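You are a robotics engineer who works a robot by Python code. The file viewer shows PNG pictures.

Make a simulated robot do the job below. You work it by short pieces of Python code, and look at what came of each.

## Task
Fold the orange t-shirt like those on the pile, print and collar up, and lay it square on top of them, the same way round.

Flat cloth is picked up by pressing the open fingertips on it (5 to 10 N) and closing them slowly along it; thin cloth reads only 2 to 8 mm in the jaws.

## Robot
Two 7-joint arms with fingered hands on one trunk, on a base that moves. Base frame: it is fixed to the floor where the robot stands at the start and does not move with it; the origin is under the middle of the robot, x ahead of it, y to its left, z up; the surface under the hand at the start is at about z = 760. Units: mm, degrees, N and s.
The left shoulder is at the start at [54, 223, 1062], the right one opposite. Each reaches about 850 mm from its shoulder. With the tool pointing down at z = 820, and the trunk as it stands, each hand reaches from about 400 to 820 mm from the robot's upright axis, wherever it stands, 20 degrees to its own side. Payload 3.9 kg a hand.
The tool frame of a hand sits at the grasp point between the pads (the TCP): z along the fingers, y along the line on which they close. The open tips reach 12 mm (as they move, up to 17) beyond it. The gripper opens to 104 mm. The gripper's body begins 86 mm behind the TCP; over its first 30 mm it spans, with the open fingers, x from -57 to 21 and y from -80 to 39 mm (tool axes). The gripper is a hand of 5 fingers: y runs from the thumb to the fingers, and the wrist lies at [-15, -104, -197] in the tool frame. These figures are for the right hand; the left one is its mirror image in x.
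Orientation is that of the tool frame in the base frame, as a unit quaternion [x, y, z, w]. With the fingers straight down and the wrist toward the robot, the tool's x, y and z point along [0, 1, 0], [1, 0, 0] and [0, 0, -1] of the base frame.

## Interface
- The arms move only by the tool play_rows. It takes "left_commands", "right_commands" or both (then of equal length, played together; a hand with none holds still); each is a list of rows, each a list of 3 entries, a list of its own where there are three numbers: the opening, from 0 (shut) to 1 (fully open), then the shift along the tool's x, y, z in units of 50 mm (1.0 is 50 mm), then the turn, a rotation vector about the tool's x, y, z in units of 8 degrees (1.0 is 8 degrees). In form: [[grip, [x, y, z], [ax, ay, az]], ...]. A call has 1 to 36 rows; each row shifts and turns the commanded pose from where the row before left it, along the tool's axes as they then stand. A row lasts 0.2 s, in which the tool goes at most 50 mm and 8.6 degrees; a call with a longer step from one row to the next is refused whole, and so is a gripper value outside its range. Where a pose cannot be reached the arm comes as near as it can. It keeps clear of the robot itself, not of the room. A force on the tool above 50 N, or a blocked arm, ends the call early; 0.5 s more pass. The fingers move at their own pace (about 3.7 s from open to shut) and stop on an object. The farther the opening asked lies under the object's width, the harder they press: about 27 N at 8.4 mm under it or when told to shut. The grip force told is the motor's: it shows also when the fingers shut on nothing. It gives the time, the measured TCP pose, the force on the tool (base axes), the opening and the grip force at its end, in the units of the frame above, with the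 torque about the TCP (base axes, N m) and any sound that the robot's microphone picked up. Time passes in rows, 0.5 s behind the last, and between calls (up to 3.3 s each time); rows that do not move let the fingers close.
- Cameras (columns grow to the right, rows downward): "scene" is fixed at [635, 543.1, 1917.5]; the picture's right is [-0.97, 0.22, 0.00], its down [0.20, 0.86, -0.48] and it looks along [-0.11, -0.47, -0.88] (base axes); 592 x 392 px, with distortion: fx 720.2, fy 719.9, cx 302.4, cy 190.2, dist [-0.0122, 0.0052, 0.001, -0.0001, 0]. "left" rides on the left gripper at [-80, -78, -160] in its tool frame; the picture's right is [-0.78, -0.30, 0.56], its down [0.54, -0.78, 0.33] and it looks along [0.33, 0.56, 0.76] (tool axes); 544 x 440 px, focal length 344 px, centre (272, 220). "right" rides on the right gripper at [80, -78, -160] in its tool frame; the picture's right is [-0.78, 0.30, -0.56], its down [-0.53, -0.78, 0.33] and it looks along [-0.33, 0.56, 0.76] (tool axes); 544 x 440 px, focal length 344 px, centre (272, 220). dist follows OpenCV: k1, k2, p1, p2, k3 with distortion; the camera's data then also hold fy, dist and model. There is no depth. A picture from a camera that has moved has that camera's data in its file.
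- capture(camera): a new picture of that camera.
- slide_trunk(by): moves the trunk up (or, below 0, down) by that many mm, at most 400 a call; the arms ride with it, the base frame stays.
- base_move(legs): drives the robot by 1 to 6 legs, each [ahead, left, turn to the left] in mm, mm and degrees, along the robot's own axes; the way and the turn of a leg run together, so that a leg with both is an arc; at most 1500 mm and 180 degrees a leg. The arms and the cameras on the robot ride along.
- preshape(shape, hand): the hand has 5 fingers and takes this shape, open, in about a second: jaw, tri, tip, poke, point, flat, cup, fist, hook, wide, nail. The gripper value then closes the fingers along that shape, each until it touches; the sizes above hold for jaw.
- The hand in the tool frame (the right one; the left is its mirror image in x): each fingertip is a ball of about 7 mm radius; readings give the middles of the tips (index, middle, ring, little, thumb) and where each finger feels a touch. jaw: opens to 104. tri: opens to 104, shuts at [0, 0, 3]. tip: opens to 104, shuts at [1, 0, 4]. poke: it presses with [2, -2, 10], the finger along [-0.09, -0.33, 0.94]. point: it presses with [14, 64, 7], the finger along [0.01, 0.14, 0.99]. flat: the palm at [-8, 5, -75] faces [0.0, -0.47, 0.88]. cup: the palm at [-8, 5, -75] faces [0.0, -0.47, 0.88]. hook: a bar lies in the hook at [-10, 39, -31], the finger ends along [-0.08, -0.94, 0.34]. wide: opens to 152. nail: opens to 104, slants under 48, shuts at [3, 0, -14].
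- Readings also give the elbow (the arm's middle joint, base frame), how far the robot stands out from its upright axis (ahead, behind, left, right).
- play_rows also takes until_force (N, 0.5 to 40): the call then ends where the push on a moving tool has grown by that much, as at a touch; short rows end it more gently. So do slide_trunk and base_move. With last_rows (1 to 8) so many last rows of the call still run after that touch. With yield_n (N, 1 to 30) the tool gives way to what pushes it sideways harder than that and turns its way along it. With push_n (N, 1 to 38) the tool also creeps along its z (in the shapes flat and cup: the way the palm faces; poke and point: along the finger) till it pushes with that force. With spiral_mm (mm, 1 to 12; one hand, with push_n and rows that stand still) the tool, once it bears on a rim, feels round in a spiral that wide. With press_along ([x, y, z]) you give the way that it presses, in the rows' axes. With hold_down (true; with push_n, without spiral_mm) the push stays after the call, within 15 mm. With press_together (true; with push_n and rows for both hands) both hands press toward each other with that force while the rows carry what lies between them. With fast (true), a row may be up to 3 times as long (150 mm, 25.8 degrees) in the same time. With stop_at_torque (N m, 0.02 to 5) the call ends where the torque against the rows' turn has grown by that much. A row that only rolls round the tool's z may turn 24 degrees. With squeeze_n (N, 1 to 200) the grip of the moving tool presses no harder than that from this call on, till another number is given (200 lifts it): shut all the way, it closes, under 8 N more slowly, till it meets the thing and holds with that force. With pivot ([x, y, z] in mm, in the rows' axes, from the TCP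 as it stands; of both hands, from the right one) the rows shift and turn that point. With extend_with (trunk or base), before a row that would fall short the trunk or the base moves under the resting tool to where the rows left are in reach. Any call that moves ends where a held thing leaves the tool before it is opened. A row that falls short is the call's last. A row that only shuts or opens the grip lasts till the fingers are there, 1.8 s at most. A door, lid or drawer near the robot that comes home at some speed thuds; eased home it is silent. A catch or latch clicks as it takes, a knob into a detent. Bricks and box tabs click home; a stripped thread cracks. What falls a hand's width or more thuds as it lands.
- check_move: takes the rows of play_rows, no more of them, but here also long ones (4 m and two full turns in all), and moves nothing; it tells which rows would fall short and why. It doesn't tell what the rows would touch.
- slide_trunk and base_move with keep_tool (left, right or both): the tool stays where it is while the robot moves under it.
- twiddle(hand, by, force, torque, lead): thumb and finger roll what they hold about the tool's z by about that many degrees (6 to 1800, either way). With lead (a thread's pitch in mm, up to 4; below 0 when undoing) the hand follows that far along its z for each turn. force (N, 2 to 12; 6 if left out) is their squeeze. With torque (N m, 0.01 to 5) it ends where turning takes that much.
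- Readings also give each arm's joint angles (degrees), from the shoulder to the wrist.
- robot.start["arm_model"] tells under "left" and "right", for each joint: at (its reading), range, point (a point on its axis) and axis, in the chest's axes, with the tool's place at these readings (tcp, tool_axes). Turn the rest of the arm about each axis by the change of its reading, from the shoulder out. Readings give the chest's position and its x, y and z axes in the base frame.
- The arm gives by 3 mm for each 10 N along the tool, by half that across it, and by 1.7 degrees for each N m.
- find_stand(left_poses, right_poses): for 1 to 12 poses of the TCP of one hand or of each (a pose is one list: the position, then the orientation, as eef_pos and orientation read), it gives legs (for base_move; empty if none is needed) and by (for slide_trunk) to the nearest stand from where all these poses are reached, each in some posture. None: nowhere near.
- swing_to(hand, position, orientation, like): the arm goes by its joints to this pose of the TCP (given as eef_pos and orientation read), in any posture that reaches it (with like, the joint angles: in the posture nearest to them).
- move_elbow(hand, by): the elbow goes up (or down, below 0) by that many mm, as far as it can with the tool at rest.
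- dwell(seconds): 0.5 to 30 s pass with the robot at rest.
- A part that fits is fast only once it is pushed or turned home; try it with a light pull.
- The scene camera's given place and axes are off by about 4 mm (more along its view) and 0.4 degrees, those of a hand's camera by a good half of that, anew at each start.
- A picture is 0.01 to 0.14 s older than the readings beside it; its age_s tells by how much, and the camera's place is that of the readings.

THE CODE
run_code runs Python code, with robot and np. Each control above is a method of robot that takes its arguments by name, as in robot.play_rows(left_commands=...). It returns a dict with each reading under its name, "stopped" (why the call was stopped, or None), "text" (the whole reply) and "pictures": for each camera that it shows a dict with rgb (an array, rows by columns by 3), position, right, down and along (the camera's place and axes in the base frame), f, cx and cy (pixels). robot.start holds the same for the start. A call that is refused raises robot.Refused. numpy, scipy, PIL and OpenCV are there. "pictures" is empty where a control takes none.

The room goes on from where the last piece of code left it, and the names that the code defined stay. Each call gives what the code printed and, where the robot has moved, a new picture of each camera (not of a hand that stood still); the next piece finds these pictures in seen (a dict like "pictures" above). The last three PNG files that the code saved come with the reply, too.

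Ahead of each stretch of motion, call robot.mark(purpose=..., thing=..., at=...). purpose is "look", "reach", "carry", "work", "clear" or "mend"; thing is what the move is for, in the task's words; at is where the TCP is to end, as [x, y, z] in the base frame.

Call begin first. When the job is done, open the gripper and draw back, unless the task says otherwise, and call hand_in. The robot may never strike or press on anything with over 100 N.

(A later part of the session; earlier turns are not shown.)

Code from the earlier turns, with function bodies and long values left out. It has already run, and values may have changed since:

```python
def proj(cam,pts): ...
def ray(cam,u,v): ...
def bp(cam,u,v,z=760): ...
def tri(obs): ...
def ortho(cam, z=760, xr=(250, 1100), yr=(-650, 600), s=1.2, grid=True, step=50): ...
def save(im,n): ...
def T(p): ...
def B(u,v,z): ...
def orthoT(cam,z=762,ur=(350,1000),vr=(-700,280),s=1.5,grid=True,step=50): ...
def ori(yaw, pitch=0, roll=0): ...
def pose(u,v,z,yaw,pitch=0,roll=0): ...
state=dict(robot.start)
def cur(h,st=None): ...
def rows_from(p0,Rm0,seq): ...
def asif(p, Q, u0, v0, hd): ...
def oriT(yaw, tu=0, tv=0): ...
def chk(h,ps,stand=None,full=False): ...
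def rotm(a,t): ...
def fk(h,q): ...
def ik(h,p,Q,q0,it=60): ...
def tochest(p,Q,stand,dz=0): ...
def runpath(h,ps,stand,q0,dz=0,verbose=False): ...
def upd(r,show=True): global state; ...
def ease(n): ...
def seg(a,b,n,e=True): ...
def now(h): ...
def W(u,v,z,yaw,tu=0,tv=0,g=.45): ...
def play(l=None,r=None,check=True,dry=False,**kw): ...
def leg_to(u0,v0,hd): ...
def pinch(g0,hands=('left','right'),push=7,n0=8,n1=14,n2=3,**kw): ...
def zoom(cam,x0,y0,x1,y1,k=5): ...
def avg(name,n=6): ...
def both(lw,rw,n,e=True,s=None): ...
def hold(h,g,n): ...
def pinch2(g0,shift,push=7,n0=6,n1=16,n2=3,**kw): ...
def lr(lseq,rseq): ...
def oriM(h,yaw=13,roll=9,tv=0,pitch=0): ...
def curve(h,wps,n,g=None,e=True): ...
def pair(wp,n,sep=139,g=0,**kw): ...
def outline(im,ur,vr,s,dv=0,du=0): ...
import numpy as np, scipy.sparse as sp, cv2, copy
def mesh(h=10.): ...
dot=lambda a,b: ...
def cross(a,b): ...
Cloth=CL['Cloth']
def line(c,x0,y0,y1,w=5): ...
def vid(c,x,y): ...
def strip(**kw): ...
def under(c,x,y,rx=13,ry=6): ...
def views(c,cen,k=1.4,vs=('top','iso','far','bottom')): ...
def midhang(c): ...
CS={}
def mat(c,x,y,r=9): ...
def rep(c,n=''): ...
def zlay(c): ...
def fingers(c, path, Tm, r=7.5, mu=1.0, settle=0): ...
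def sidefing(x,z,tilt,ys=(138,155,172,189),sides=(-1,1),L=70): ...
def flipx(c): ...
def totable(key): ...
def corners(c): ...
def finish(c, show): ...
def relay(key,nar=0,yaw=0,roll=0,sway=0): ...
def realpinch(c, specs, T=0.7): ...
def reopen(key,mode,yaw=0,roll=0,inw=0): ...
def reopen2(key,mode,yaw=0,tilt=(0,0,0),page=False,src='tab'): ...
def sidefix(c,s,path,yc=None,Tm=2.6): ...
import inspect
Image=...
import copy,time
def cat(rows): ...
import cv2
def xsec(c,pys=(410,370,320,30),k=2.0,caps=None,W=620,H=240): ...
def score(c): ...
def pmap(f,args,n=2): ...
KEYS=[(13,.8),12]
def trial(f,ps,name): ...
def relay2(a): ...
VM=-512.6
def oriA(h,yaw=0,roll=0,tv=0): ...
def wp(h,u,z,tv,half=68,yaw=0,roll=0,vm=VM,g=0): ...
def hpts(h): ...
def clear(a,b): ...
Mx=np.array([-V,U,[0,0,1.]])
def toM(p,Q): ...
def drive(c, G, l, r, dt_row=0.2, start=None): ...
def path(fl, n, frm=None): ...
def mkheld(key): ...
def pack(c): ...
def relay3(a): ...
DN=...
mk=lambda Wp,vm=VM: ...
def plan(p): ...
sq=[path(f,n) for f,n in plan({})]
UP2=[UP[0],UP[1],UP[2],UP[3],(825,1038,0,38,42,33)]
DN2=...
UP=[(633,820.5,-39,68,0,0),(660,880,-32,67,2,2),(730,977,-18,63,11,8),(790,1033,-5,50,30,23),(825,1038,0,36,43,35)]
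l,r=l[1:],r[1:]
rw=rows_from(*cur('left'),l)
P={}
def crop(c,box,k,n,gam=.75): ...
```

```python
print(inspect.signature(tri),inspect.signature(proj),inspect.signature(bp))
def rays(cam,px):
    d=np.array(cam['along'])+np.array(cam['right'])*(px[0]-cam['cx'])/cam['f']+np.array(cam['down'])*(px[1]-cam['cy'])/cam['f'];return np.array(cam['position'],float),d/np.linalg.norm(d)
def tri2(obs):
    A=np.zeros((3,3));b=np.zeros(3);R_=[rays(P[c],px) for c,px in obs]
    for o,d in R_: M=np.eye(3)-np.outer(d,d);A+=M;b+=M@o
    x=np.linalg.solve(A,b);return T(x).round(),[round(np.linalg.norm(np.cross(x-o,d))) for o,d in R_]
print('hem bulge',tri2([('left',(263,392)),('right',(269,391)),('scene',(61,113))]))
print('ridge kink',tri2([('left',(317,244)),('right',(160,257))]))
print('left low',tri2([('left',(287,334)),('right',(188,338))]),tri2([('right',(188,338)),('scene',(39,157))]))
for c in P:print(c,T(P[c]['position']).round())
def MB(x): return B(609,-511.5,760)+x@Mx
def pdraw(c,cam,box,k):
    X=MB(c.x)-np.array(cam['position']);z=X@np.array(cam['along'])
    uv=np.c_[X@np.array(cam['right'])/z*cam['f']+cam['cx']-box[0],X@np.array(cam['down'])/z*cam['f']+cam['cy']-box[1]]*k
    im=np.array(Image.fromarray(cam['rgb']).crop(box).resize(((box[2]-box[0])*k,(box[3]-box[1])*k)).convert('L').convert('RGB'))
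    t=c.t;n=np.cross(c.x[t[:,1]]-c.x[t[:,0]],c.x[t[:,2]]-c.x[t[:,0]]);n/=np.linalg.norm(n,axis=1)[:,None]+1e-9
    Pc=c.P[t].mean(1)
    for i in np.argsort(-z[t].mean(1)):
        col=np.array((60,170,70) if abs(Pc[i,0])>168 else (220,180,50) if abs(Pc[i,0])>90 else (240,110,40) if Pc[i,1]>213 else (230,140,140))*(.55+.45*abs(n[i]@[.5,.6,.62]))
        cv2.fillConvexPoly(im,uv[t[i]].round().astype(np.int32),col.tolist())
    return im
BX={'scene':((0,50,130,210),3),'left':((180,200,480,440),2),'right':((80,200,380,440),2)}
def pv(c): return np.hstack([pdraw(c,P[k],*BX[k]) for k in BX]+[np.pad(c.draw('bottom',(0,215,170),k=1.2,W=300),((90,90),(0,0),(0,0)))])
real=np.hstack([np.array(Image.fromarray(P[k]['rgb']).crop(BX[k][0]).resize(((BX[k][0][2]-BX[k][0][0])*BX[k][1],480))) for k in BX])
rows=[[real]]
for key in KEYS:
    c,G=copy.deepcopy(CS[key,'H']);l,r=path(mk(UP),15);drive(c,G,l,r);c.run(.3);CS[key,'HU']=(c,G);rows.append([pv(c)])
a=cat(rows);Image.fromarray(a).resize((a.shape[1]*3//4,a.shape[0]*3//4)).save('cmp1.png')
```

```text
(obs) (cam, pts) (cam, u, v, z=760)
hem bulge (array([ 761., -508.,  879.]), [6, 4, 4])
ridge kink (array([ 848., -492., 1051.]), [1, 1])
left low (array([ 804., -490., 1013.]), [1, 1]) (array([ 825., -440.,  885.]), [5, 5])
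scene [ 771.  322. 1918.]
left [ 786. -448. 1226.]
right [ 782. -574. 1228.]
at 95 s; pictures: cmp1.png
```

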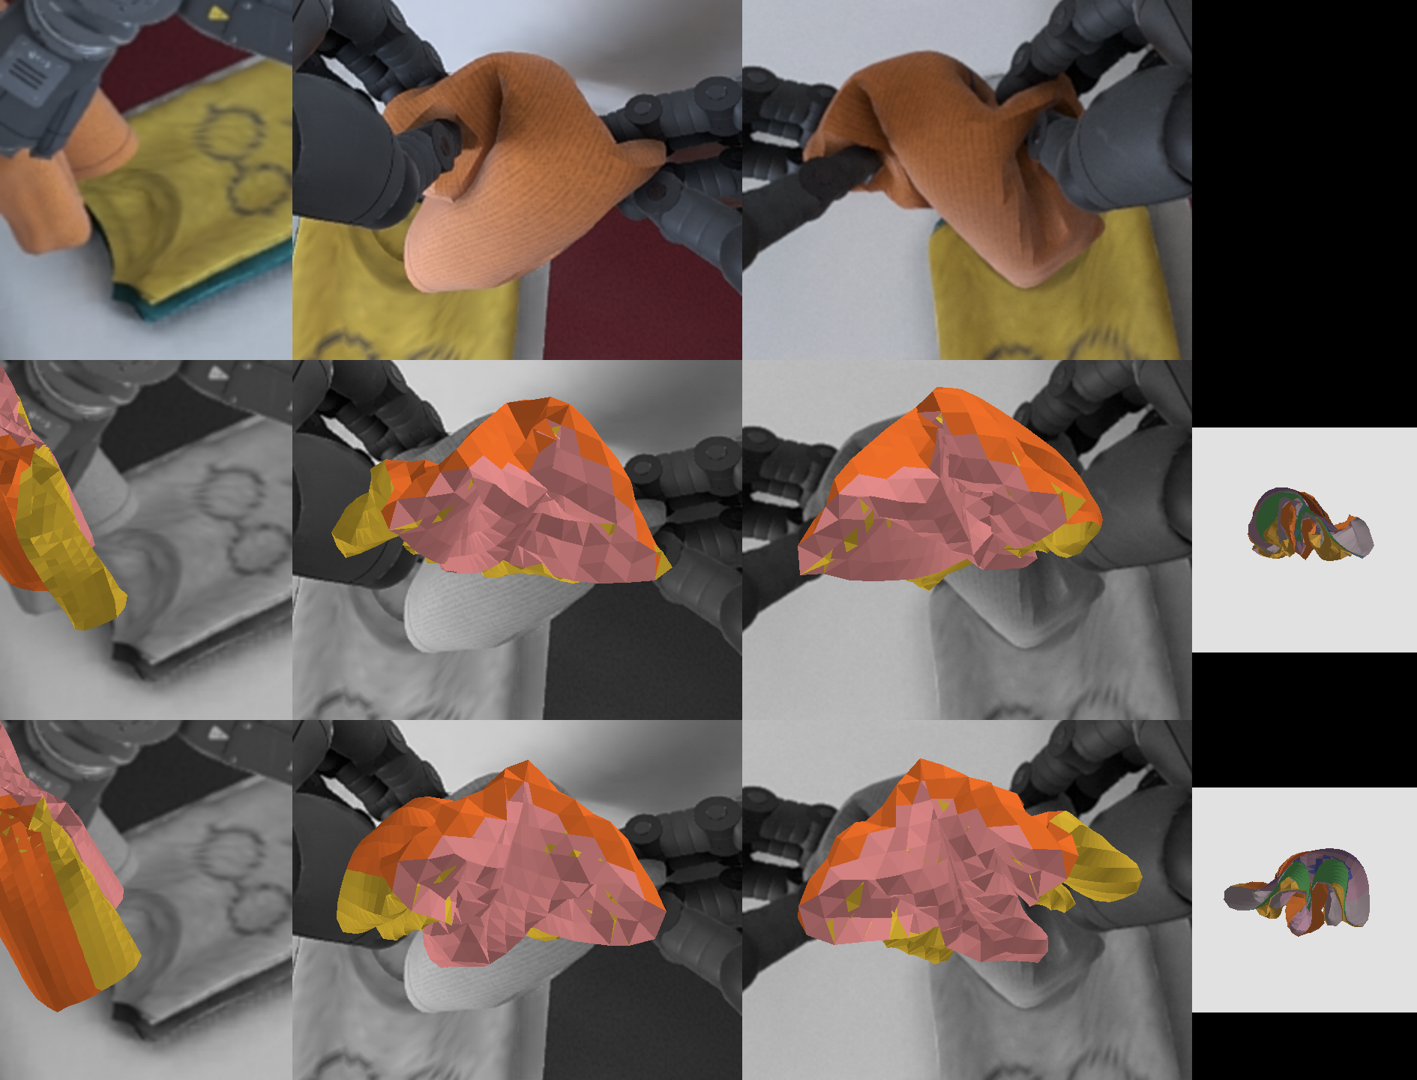

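```python
sc=P['scene']
box=(0,70,110,200);k=8
im=np.array(Image.fromarray((255*(sc['rgb']/255.)**.8).astype(np.uint8)).crop(box).resize((110*k,130*k),Image.BICUBIC));im0=im.copy()
for u in(760,800,840,880,920):
    for v in(-430,-470,-512,-555,-595):
        p=(np.array(proj(sc,np.array([B(u,v,835)]))).reshape(-1)[:2]-box[:2]+.5)*k
        cv2.circle(im,(int(p[0]),int(p[1])),3,(0,0,255),-1);cv2.putText(im,f'{u},{-v}',(int(p[0])+4,int(p[1])),0,.42,(0,0,255),1)
Image.fromarray(np.hstack([im0[:,:560],im])).save('g1.png')
for c in('left','right'):
    a=P[c]['rgb'].astype(float);a=np.clip((a-80)*1.8,0,255).astype(np.uint8)
    Image.fromarray(a).resize((1088,880),Image.BICUBIC).save('w_'+c+'.png')
```

```text
at 95 s; pictures: g1.png, w_left.png, w_right.png
```

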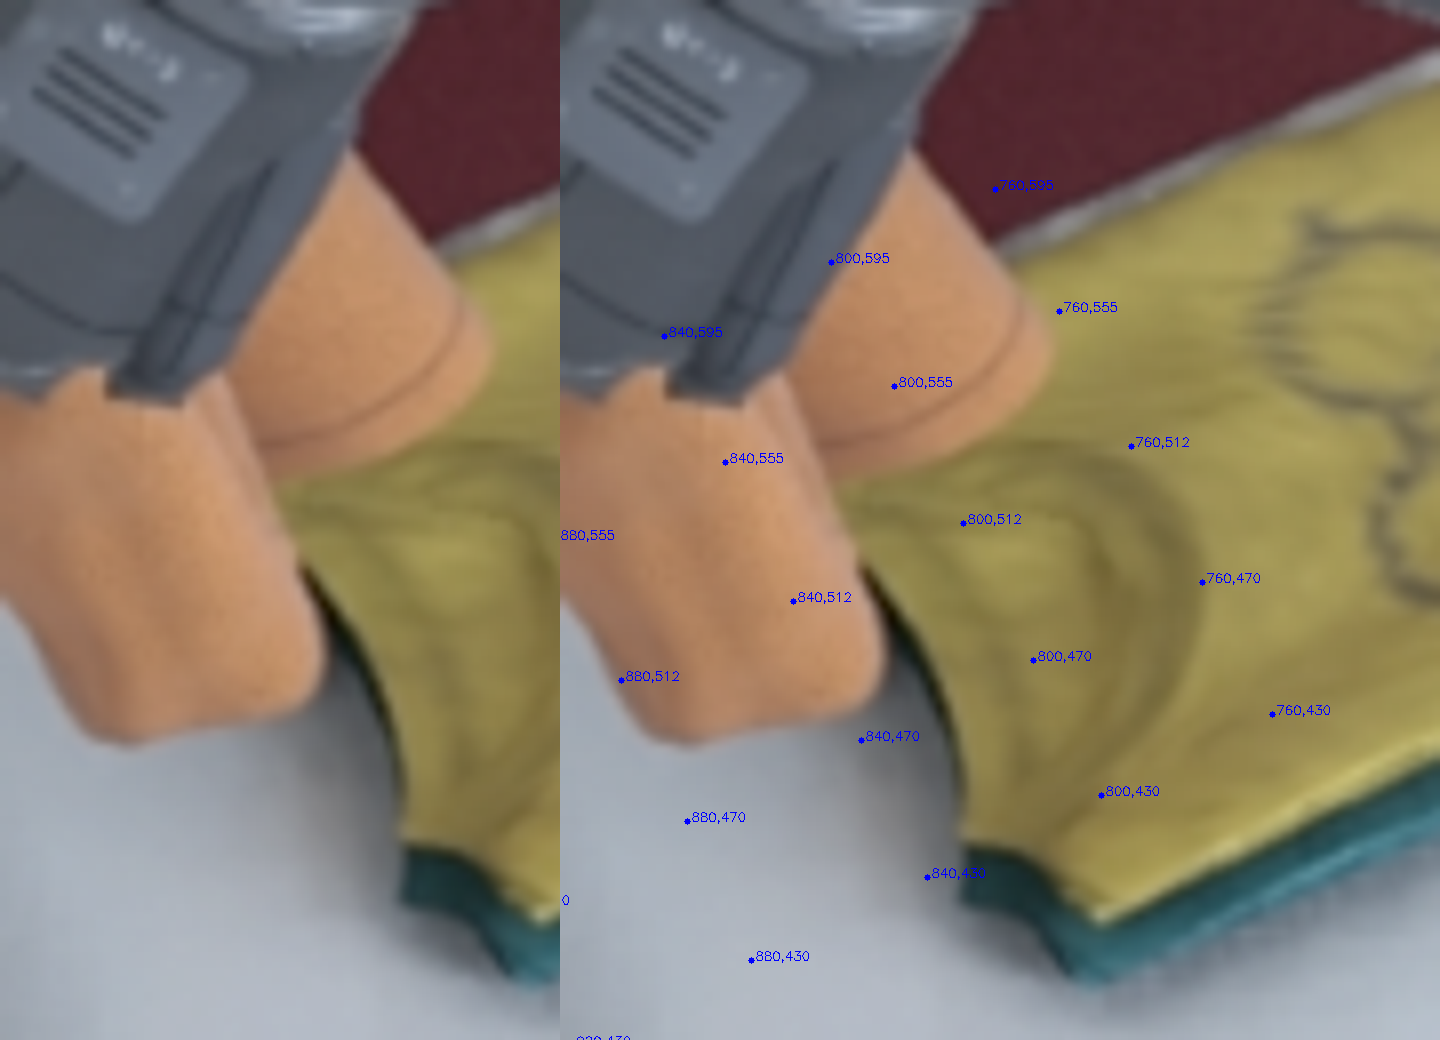

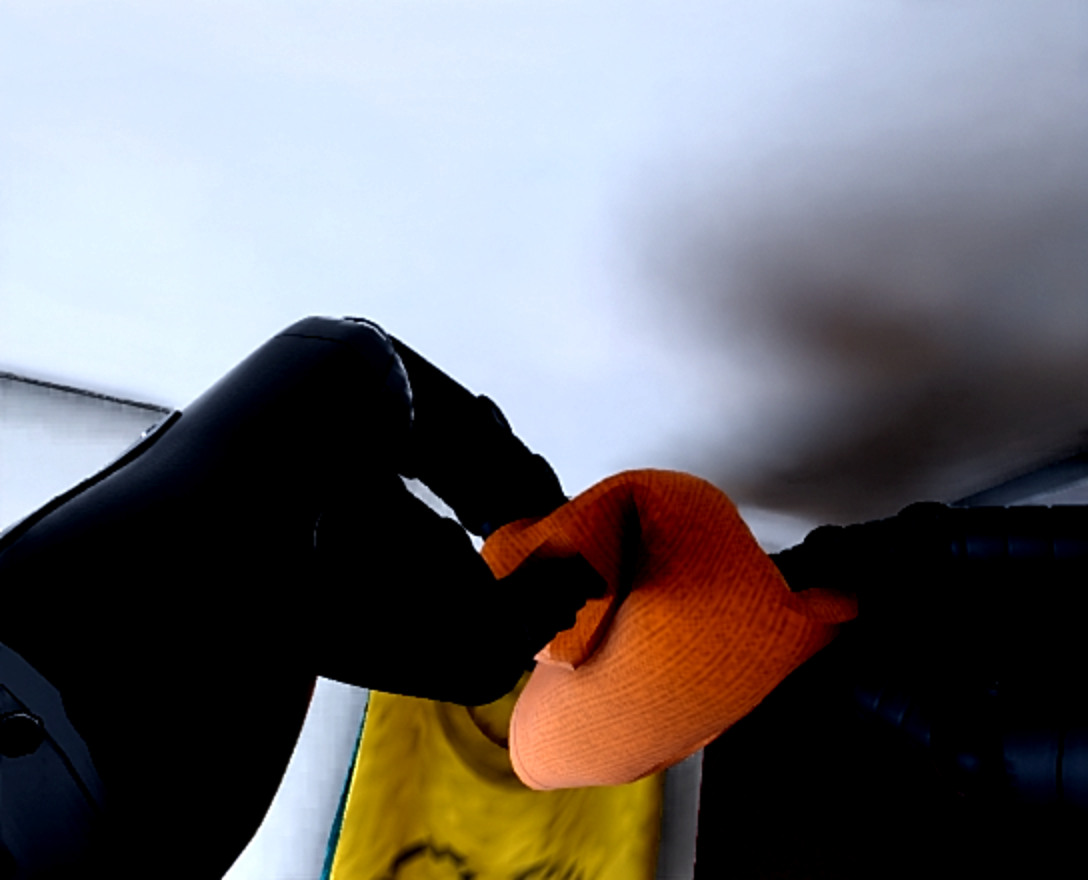

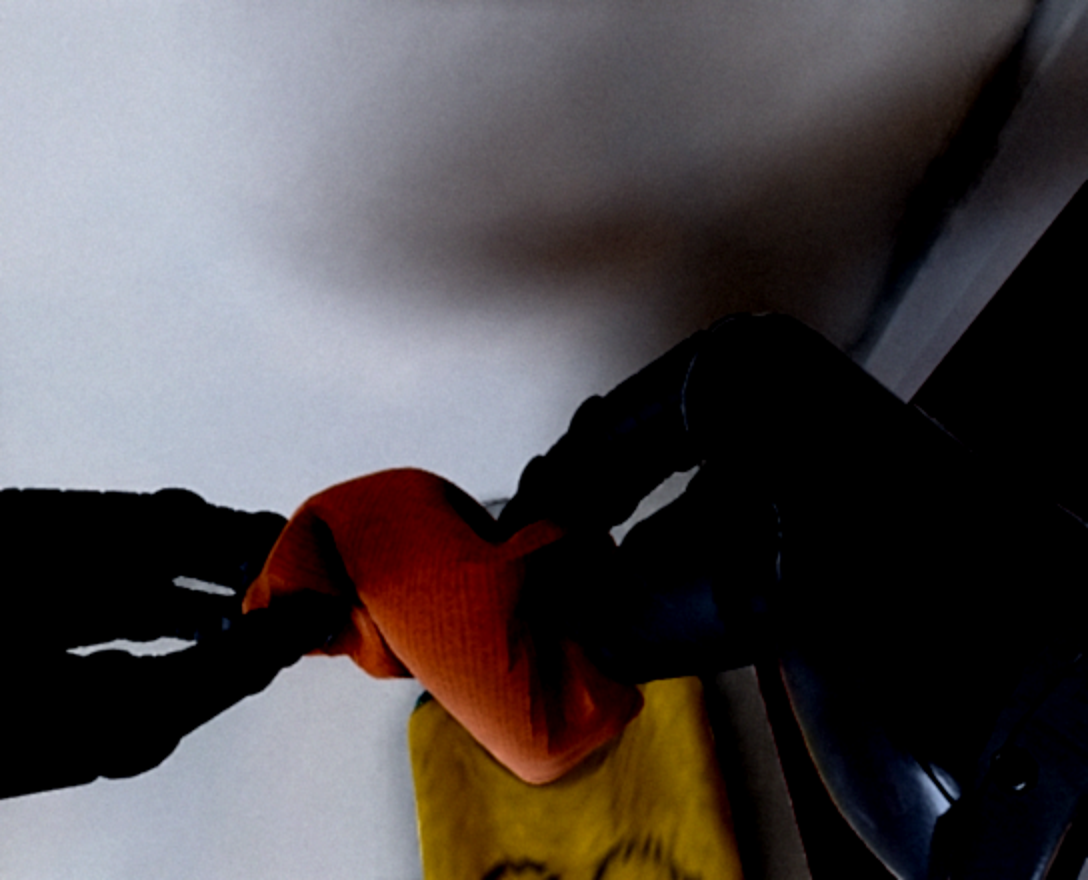

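```python
def variant(key,ks,rad):
    c,G=copy.deepcopy(CS[key,'H']);c.kb=c.kb*ks;G2=[]
    for i,loc in G:
        m=(np.abs(loc[:,0])<rad)&(loc[:,2]<rad-3);G2.append((i[m],loc[m]))
    l,r=path(mk([UP[0],(633,821,-39,68,0,0)]),2);drive(c,G2,l,r)
    l,r=path(mk(UP),15);drive(c,G2,l,r);c.run(.3);return c,G2
t0=time.time();rows=[[real]]
VS=[(12,2.8,9),(12,5,9),((13,.8),3,9),(12,2.8,13)]
for v in VS:
    CS[v]=variant(*v);print(v,[len(a) for a,b in CS[v][1]],np.abs(CS[v][0].v).max().round());rows.append([pv(CS[v][0])])
a=cat(rows);Image.fromarray(a).resize((a.shape[1]*55//100,a.shape[0]*55//100)).save('cmp2.png');print(time.time()-t0)
```

```text
(12, 2.8, 9) [12, 15] 53.0
(12, 5, 9) [12, 15] 64.0
((13, 0.8), 3, 9) [13, 15] 179.0
(12, 2.8, 13) [23, 28] 78.0
47.34589886665344
at 95 s; pictures: cmp2.png
```

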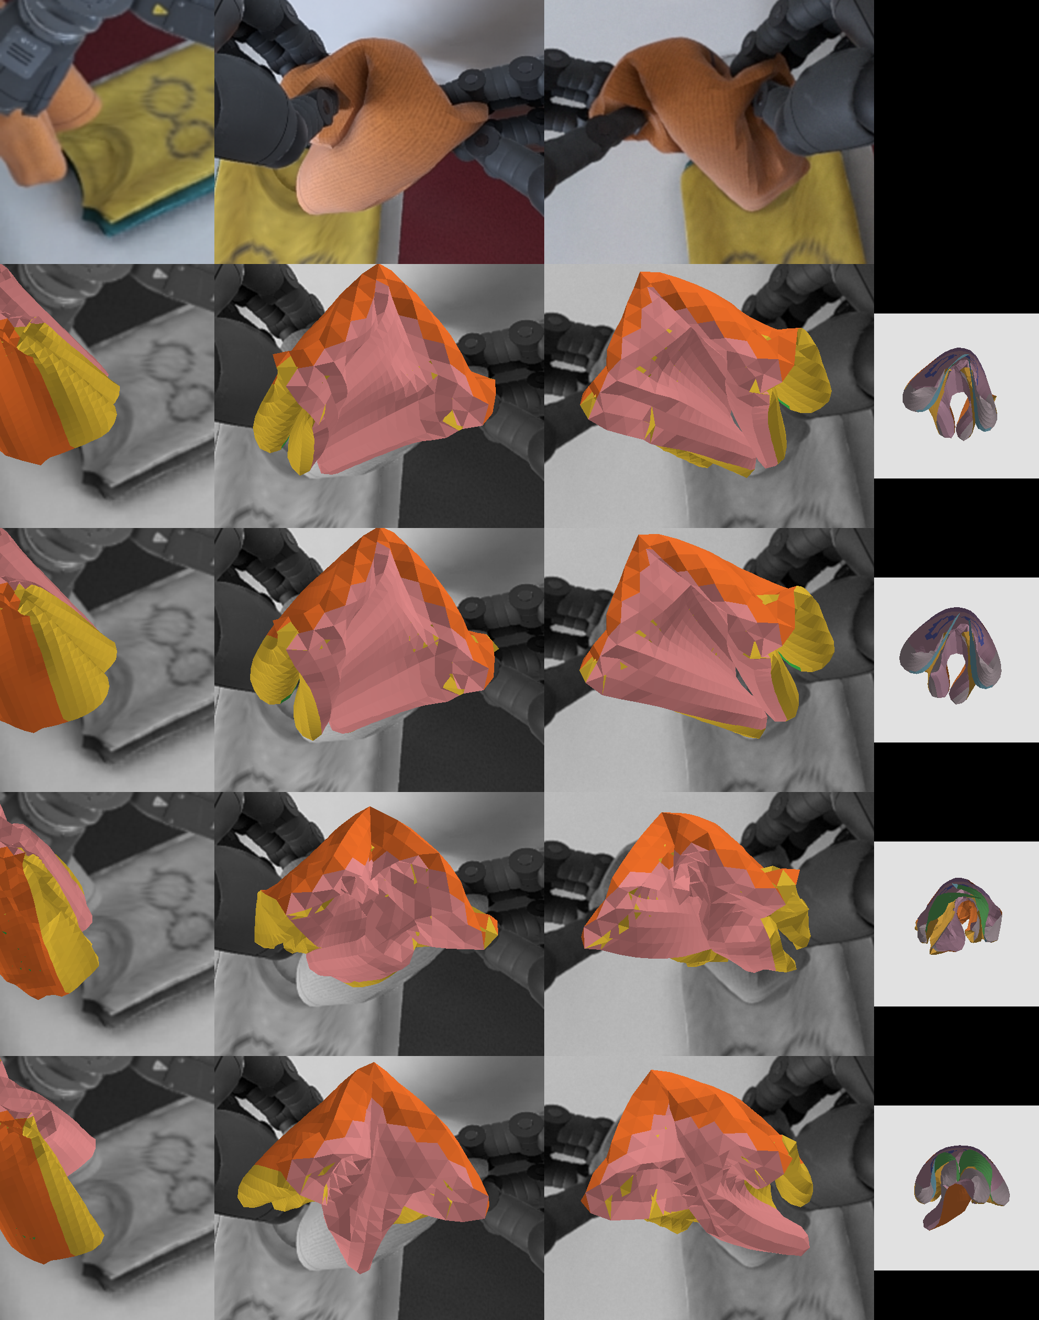

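```python
DA=[UP[-1],(830,1006,-9,36,43,35),(780,985,-14,36,42,35),(705,932,-24,38,32,33),(655,868,-33,42,18,29),(638,838,-38,48,7,22),(628,820.5,-39,67,0,0)]
DB=[UP[-1],(830,1006,-9,42,37,30),(780,985,-14,46,30,26),(705,932,-24,48,22,23),(655,868,-33,52,12,18),(638,838,-38,57,5,11),(628,820.5,-39,67,0,0)]
DC=[UP[-1],(830,1006,-9,46,32,25),(780,985,-14,54,22,18),(705,932,-24,56,15,15),(655,868,-33,59,8,11),(638,838,-38,62,3,6),(628,820.5,-39,67,0,0)]
ST=[((13,.8),'HU'),(12,'HU'),((13,.8),3,9),(12,2.8,13)]
def land(a):
    st,D=a;c,G=copy.deepcopy(CS[st]);l,r=path(mk(D),18);drive(c,G,l,r);c.release(.3)
    return score(c),np.vstack([c.draw('top',(0,110,40),k=1.0,W=280),c.draw('far',(0,110,40),k=1.0,W=280)[90:190]])
res=pmap(land,[(s,D) for D in(DA,DB,DC) for s in ST])
for j in range(3):print([list(r[0].values()) for r in res[4*j:4*j+4]])
Image.fromarray(cat([[r[1] for r in res[4*j:4*j+4]] for j in range(3)])).save('land1.png')
```

```text
[[186, 168, 231, 48, 35], [207, 188, 223, 41, 32], [197, 167, 237, 58, 47], [219, 198, 243, 40, 32]]
[[189, 175, 236, 46, 33], [215, 198, 230, 38, 29], [215, 191, 239, 40, 32], [219, 196, 235, 43, 33]]
[[204, 185, 228, 35, 27], [213, 196, 231, 41, 28], [220, 194, 239, 57, 30], [224, 203, 237, 39, 25]]
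at 95 s; pictures: land1.png
```

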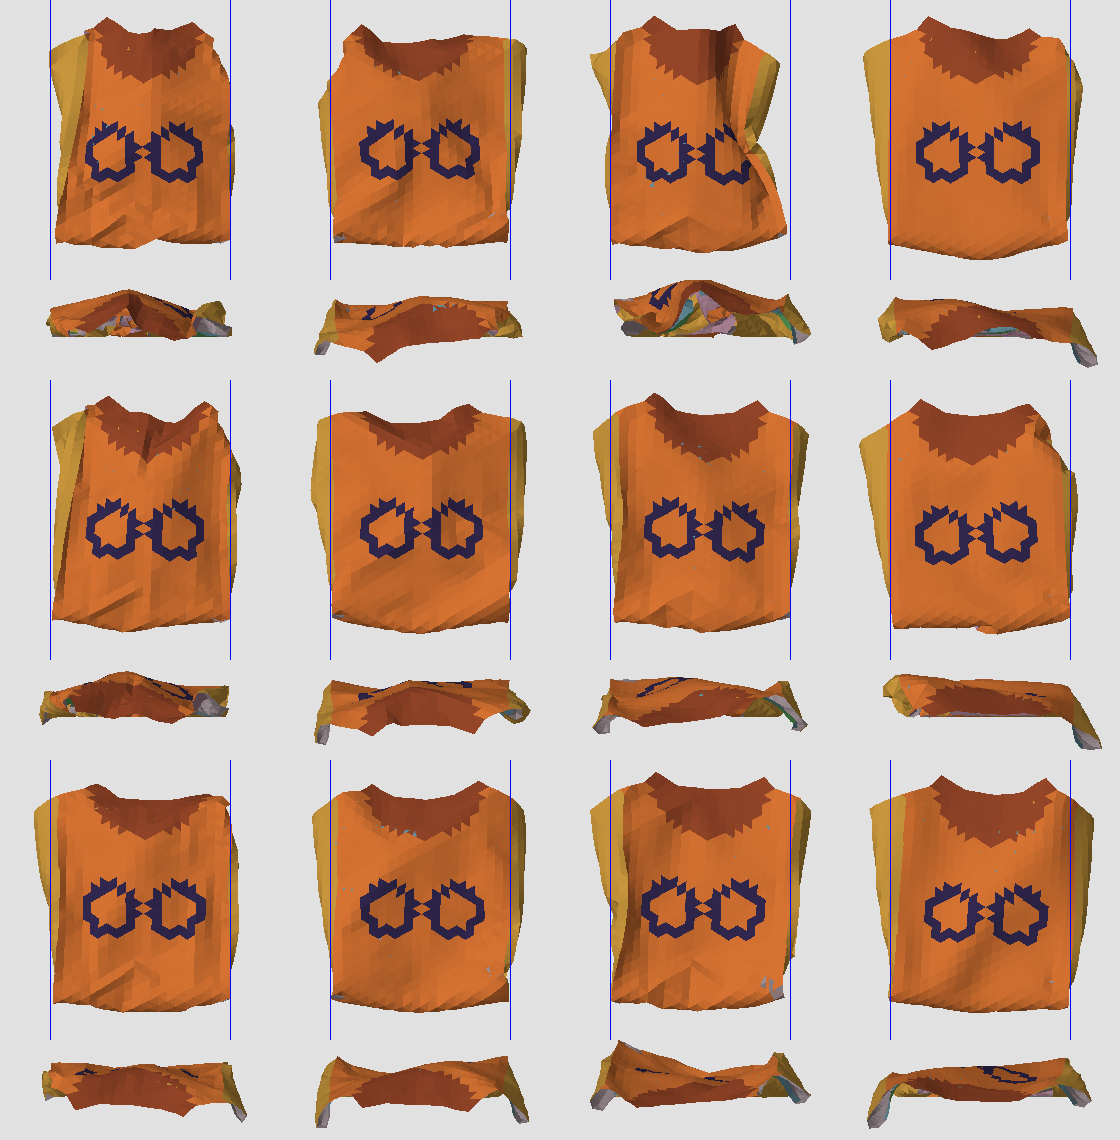

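```python
l,r=path(mk(DB),19);l,r=l[1:],r[1:]
print(min(clear(a,b)[0] for a,b in zip(l,r)))
rw=rows_from(*cur('left'),l);print(max(np.linalg.norm(x[1]) for x in rw),max(np.linalg.norm(x[2]) for x in rw))
robot.mark(purpose='mend',thing='orange t-shirt',at=[float(x) for x in B(628,VM-67,820.5)])
res=play(l,r)
print([T(state[h+'_elbow']).round() for h in('left','right')])
def grabP(n=5):
    for c in['scene','left','right']:
        acc=[robot.capture(camera=c)['pictures'][c] for _ in range(n)]
        P[c]=dict(acc[-1]);P[c]['rgb']=np.mean([a['rgb'] for a in acc],0).astype(np.uint8)
Phang=dict(P);grabP()
crop('scene',(0,40,200,220),6,'z_s2')
```

```text
12
0.4935607886894069 0.662785311186453
t 99.6 stopped: None | base [222.1, -353.1, 18.2] chest [235.3, -350.8, 1065.5]
  left [ 627.1 -445.5  821.4] F [1.2, -2.1, 0.2] gap 6.7 grip 26.8 q [67, 23, -85, 116, -13, -76, 80]
  right [ 627.4 -578.1  821.6] F [-0.2, 3.2, 3.0] gap 3.0 grip 26.7 q [56, 62, -72, 128, -12, -49, 82]
[array([417., -74., 897.]), array([ 286., -908.,  948.])]
at 100 s; pictures: scene, right, left, z_s2.png
```

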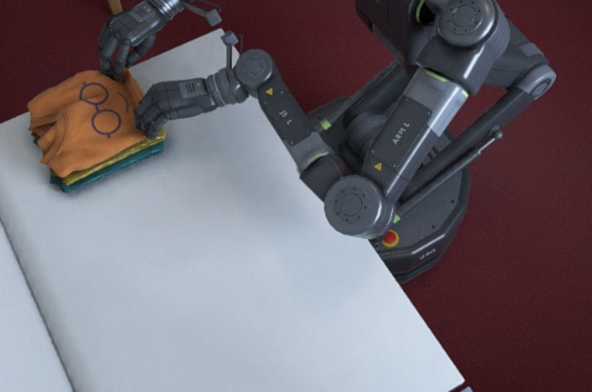

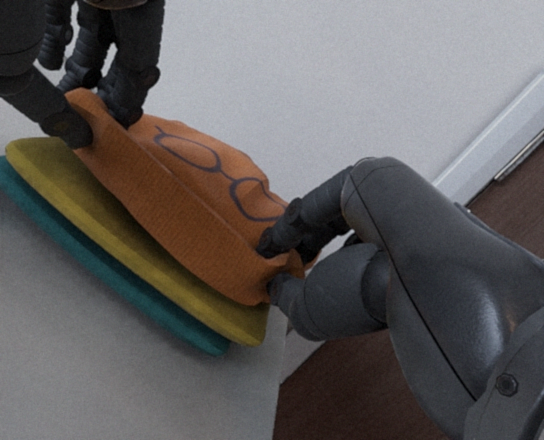

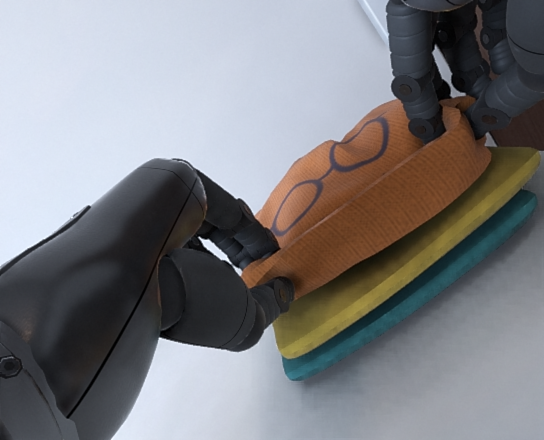

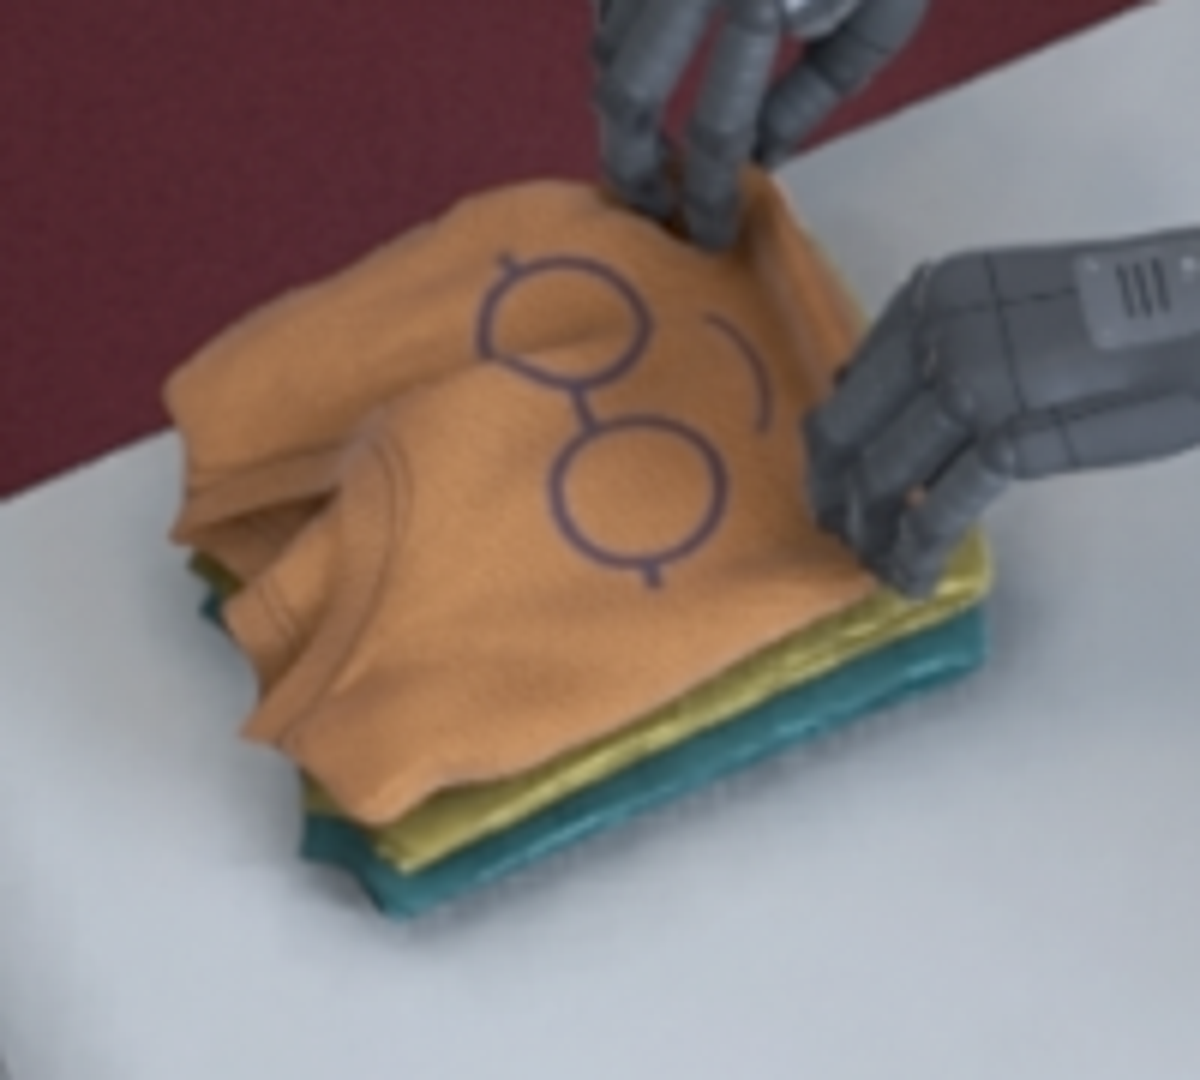

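```python
crop('left',(230,70,530,330),4,'z_l2');crop('right',(40,70,340,330),4,'z_r2')
for c in P:print(c,T(P[c]['position']).round())
```

```text
scene [ 771.  322. 1918.]
left [ 452. -480.  898.]
right [ 452. -542.  900.]
at 100 s; pictures: z_l2.png, z_r2.png
```

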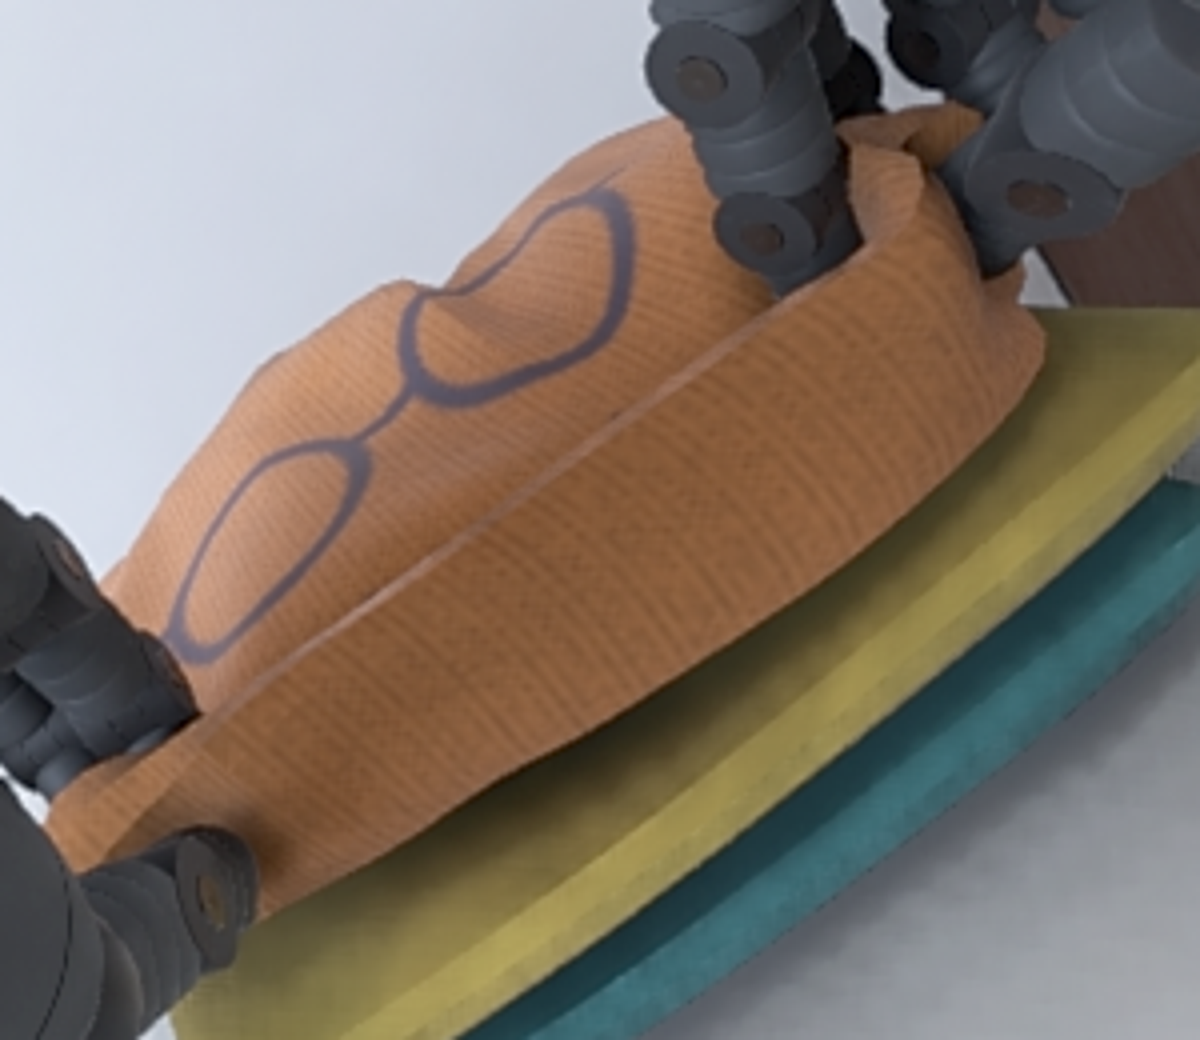

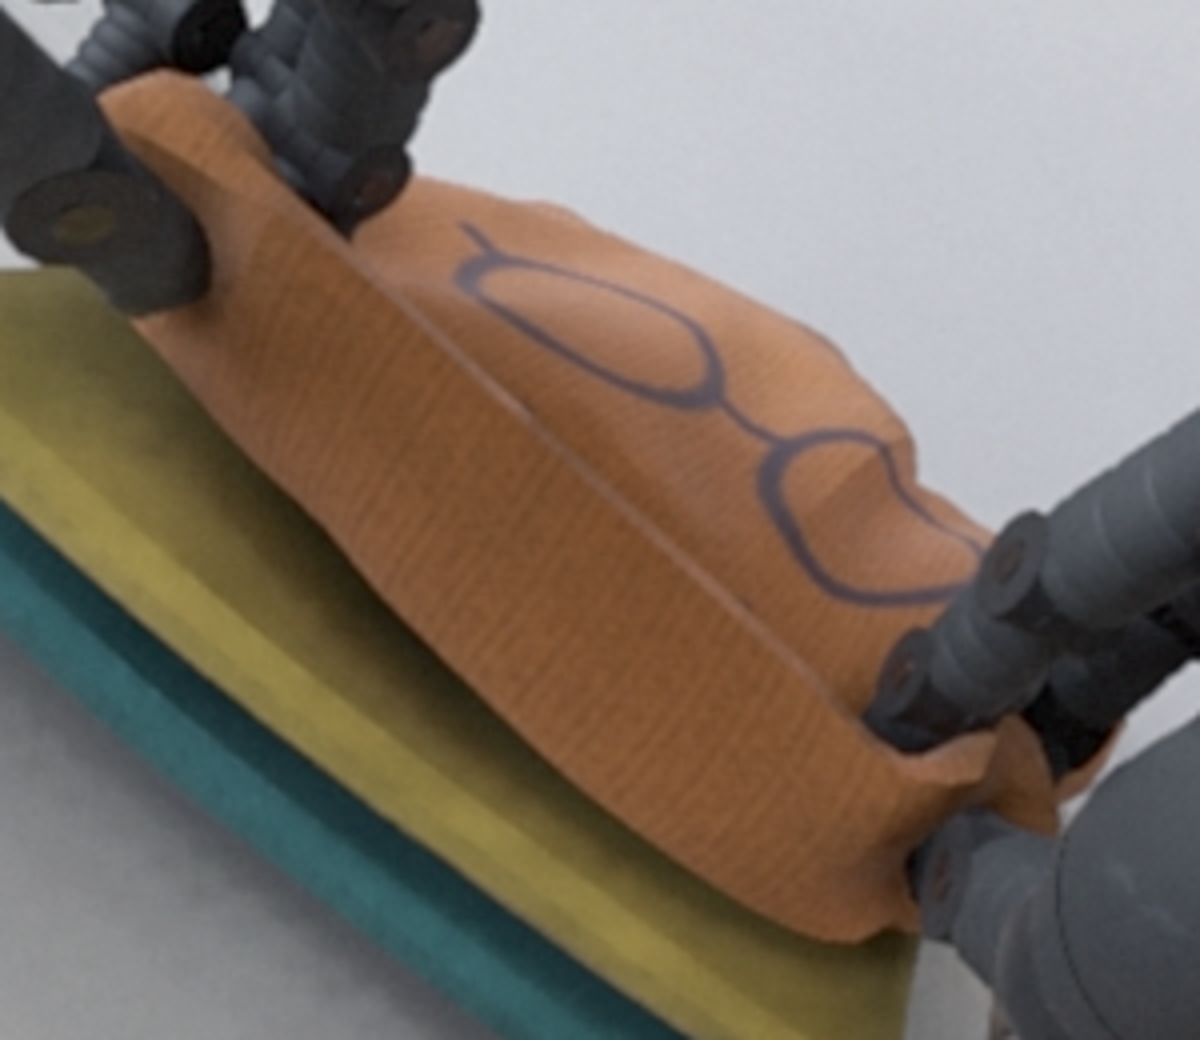

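```python
Lp=lambda x,y:('left',(230+x/4-.5,70+y/4-.5));Rp=lambda x,y:('right',(40+x/4-.5,70+y/4-.5));Sp=lambda x,y:('scene',(x/6-.5,40+y/6-.5))
for n,o in dict(bridge=[Lp(385,415),Rp(750,420),Sp(585,405)],lhinge=[Lp(172,640),Rp(490,255),Sp(648,562)],rkink=[Lp(425,293),Rp(885,442),Sp(497,358)],collar=[Lp(275,355),Rp(815,335),Sp(385,430)],rtemple=[Lp(595,190),Sp(513,270)]).items():
    print(n,tri2(o),tri2(o[:2]) if len(o)>2 else '')
def onz(o,z):
    a,d=rays(P[o[0]],o[1]);return T(a+d*(z-a[2])/d[2]).round()[:2]
for n,o in dict(Lsh=Sp(375,825),Lneck=Sp(247,738),Rneck=Sp(172,540),Rsh=Sp(165,392),Rmid=Sp(520,182),Lmid=Sp(650,705),yellowLsh=Sp(405,868),tealLsh=Sp(400,915)).items():print(n,[(z,onz(o,z).tolist()) for z in(793,805,820,835)])
print('Rmid',tri2([Lp(640,125),Sp(470,200)]))
```

```text
bridge (array([ 703., -516.,  837.]), [6, 1, 5]) (array([ 715., -514.,  832.]), [3, 3])
lhinge (array([ 708., -459.,  829.]), [6, 1, 6]) (array([ 723., -453.,  822.]), [2, 2])
rkink (array([ 720., -538.,  847.]), [5, 2, 5]) (array([ 728., -537.,  843.]), [3, 3])
collar (array([ 758., -515.,  852.]), [9, 6, 15]) (array([ 762., -509.,  846.]), [2, 2])
rtemple (array([ 704., -571.,  843.]), [5, 5]) 
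Lsh [(793, [815.0, -448.0]), (805, [815.0, -440.0]), (820, [814.0, -429.0]), (835, [813.0, -419.0])]
Lneck [(793, [837.0, -496.0]), (805, [836.0, -487.0]), (820, [835.0, -476.0]), (835, [835.0, -466.0])]
Rneck [(793, [831.0, -576.0]), (805, [830.0, -566.0]), (820, [830.0, -554.0]), (835, [829.0, -542.0])]
Rsh [(793, [813.0, -630.0]), (805, [813.0, -620.0]), (820, [812.0, -607.0]), (835, [812.0, -595.0])]
Rmid [(793, [684.0, -650.0]), (805, [685.0, -640.0]), (820, [686.0, -627.0]), (835, [687.0, -614.0])]
Lmid [(793, [728.0, -444.0]), (805, [728.0, -436.0]), (820, [729.0, -426.0]), (835, [729.0, -416.0])]
yellowLsh [(793, [813.0, -429.0]), (805, [812.0, -421.0]), (820, [812.0, -411.0]), (835, [811.0, -401.0])]
tealLsh [(793, [820.0, -415.0]), (805, [820.0, -407.0]), (820, [819.0, -397.0]), (835, [818.0, -388.0])]
Rmid (array([ 706., -589.,  850.]), [10, 10])
at 100 s; pictures: none, as the robot has not moved
```

```python
Play2=dict(P)
c=CS[12,'H'][0]
for k in['k','kb','mu','mucc','th','yl','L0','w','n','h']:
    v=np.asarray(getattr(c,k));print(k,v.shape,v.ravel()[:3])
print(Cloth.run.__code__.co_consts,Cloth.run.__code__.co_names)
def setp(key,ks=1,kk=1,mu=.5,mucc=.6,yl=None,rad=(13,13)):
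    c,G=copy.deepcopy(CS[key,'H']);c.kb=c.kb*ks;c.k=c.k*kk;c.mu=mu;c.mucc=mucc
    if yl:c.yl=yl
    G2=[]
    for (i,loc),ra in zip(G,rad):
        m=(np.abs(loc[:,0])<ra)&(loc[:,2]<ra-3);G2.append((i[m],loc[m]))
    return c,G2
Pcur=Phang
def pv2(c,Pc,BX): return np.hstack([pdraw(c,Pc[k],*BX[k]) for k in BX])
BH={'scene':((0,50,130,210),2),'right':((100,220,360,380),2)};BL={'scene':((0,50,180,210),2)}
def both2(kw):
    c,G=setp(**kw);l,r=path(mk(UP),15);drive(c,G,l,r,.15);c.run(.3);a=pv2(c,Phang,BH)
    l,r=path(mk(DB),19);drive(c,G,l,r,.16);c.run(.1)
    return score(c),np.hstack([a,pv2(c,Play2,BL),c.draw('top',(0,110,40),k=1.1,W=320),c.draw('far',(0,110,40),k=1.1,W=320)])
KW=[dict(key=12,ks=1.5,kk=.15,mu=1,mucc=1),dict(key=12,ks=1.5,kk=.03,mu=1,mucc=1,rad=(11,9)),dict(key=12,ks=2.5,kk=.05,mu=1,mucc=1.2,yl=1.2,rad=(11,9)),dict(key=12,ks=1,kk=.05,mu=.8,mucc=.8,rad=(11,9))]
res=pmap(both2,KW)
rl=lambda Pc,BX:np.hstack([np.array(Image.fromarray(Pc[k]['rgb']).crop(BX[k][0]).resize(((BX[k][0][2]-BX[k][0][0])*2,320))) for k in BX])
for r in res:print(r[0] if not isinstance(r,str) else r)
a=cat([[rl(Phang,BH),rl(Play2,BL)]]+[[r[1]] for r in res]);Image.fromarray(a).resize((a.shape[1]*3//4,a.shape[0]*3//4)).save('cal1.png')
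```

```text
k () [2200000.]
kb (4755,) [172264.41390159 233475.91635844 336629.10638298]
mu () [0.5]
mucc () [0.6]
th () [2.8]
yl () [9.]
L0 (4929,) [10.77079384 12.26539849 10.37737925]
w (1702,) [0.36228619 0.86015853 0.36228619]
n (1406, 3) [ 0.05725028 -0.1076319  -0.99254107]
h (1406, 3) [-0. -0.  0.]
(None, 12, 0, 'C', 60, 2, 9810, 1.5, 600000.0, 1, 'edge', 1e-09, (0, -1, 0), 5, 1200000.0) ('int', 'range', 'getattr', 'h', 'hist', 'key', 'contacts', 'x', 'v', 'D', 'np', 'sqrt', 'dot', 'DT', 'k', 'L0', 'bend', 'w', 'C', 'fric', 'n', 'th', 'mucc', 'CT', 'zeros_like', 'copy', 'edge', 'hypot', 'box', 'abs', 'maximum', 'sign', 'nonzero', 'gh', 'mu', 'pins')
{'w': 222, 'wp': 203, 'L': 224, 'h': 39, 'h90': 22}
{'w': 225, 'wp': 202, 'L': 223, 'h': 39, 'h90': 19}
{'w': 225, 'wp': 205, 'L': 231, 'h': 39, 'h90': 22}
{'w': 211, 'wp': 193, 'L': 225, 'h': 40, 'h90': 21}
at 100 s; pictures: cal1.png
```

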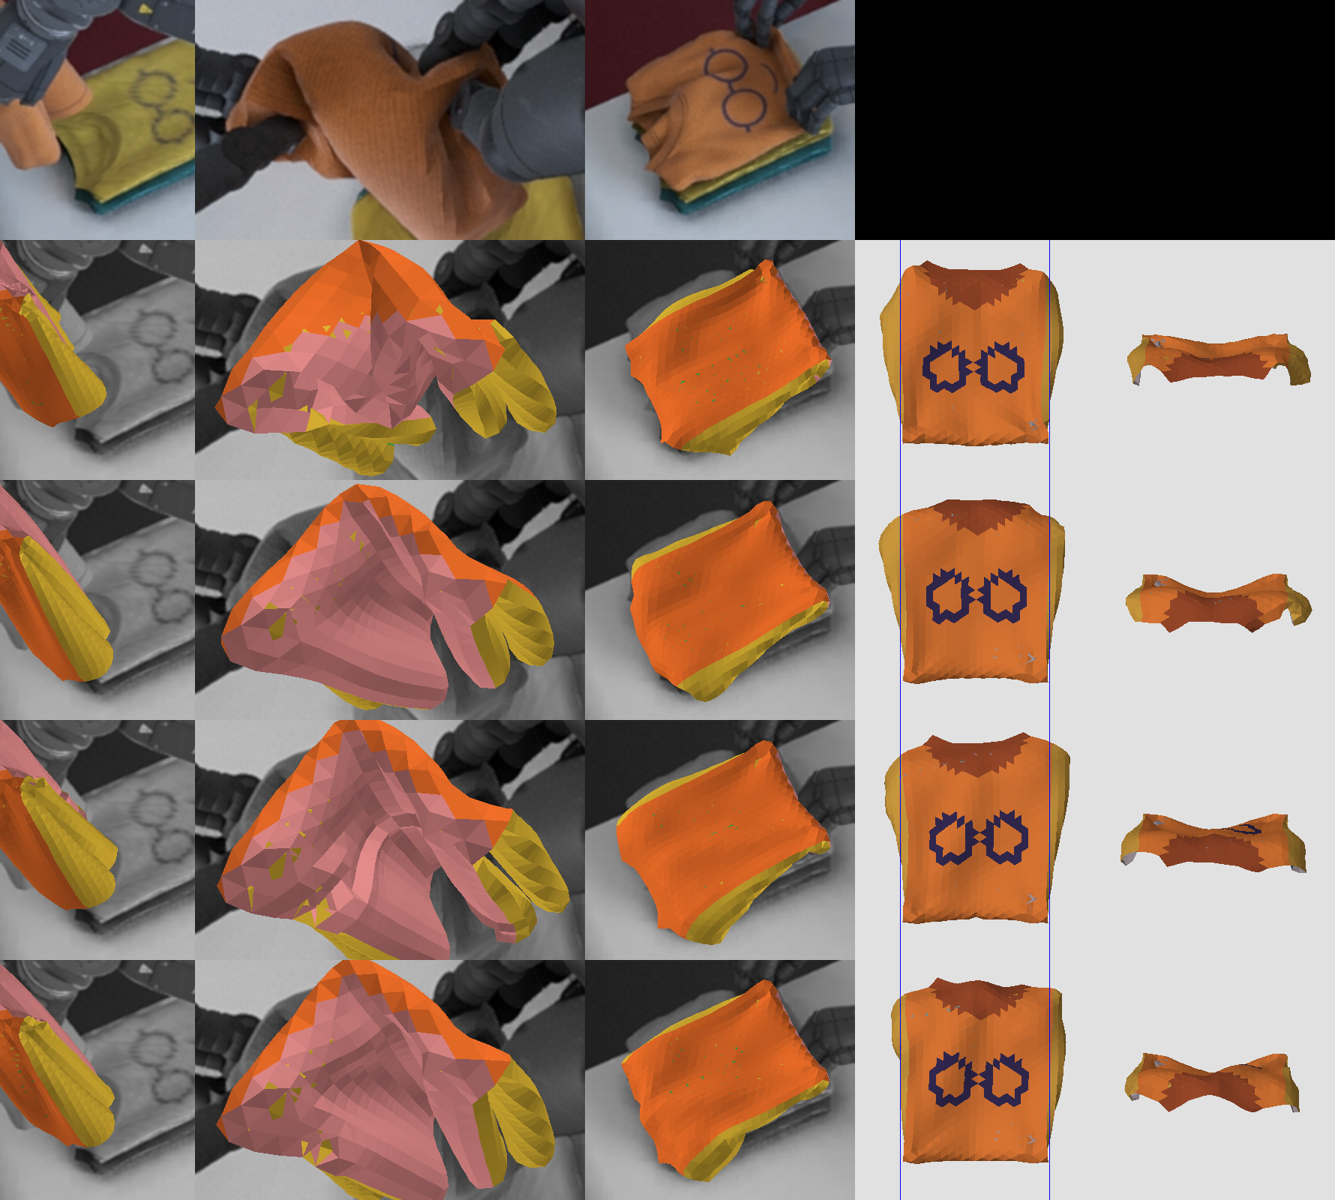

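```python
robot.mark(purpose='clear',thing='orange t-shirt',at=[float(x) for x in B(612,VM-68,895)])
g=.32
RL=[(627.3,821.5,-39,66.5,0,0),(606,850,-39,67,0,0),(612,895,-30,68,0,3)]
l,r=path(lambda h:[wp(h,*w,vm=-511.8,g=g) for w in RL],7)
l=hold('left',g,1)+l[1:];r=hold('right',g,1)+r[1:]
print(min(clear(a,b)[0] for a,b in zip(l,r)))
res=play(l,r)
grabP();crop('scene',(0,40,200,220),6,'z_s3')
```

```text
11
t 103.0 stopped: None | base [222.1, -353.2, 18.2] chest [235.4, -350.8, 1066.1]
  left [ 613.  -442.7  893.3] F [0.5, 0.0, -0.3] gap 34.0 grip 0.1 q [74, 23, -74, 122, 9, -83, 73]
  right [ 612.5 -580.7  894.2] F [0.0, 0.2, 0.0] gap 32.2 grip 0.1 q [70, 67, -69, 133, 21, -52, 69]
at 103 s; pictures: scene, right, left, z_s3.png
```

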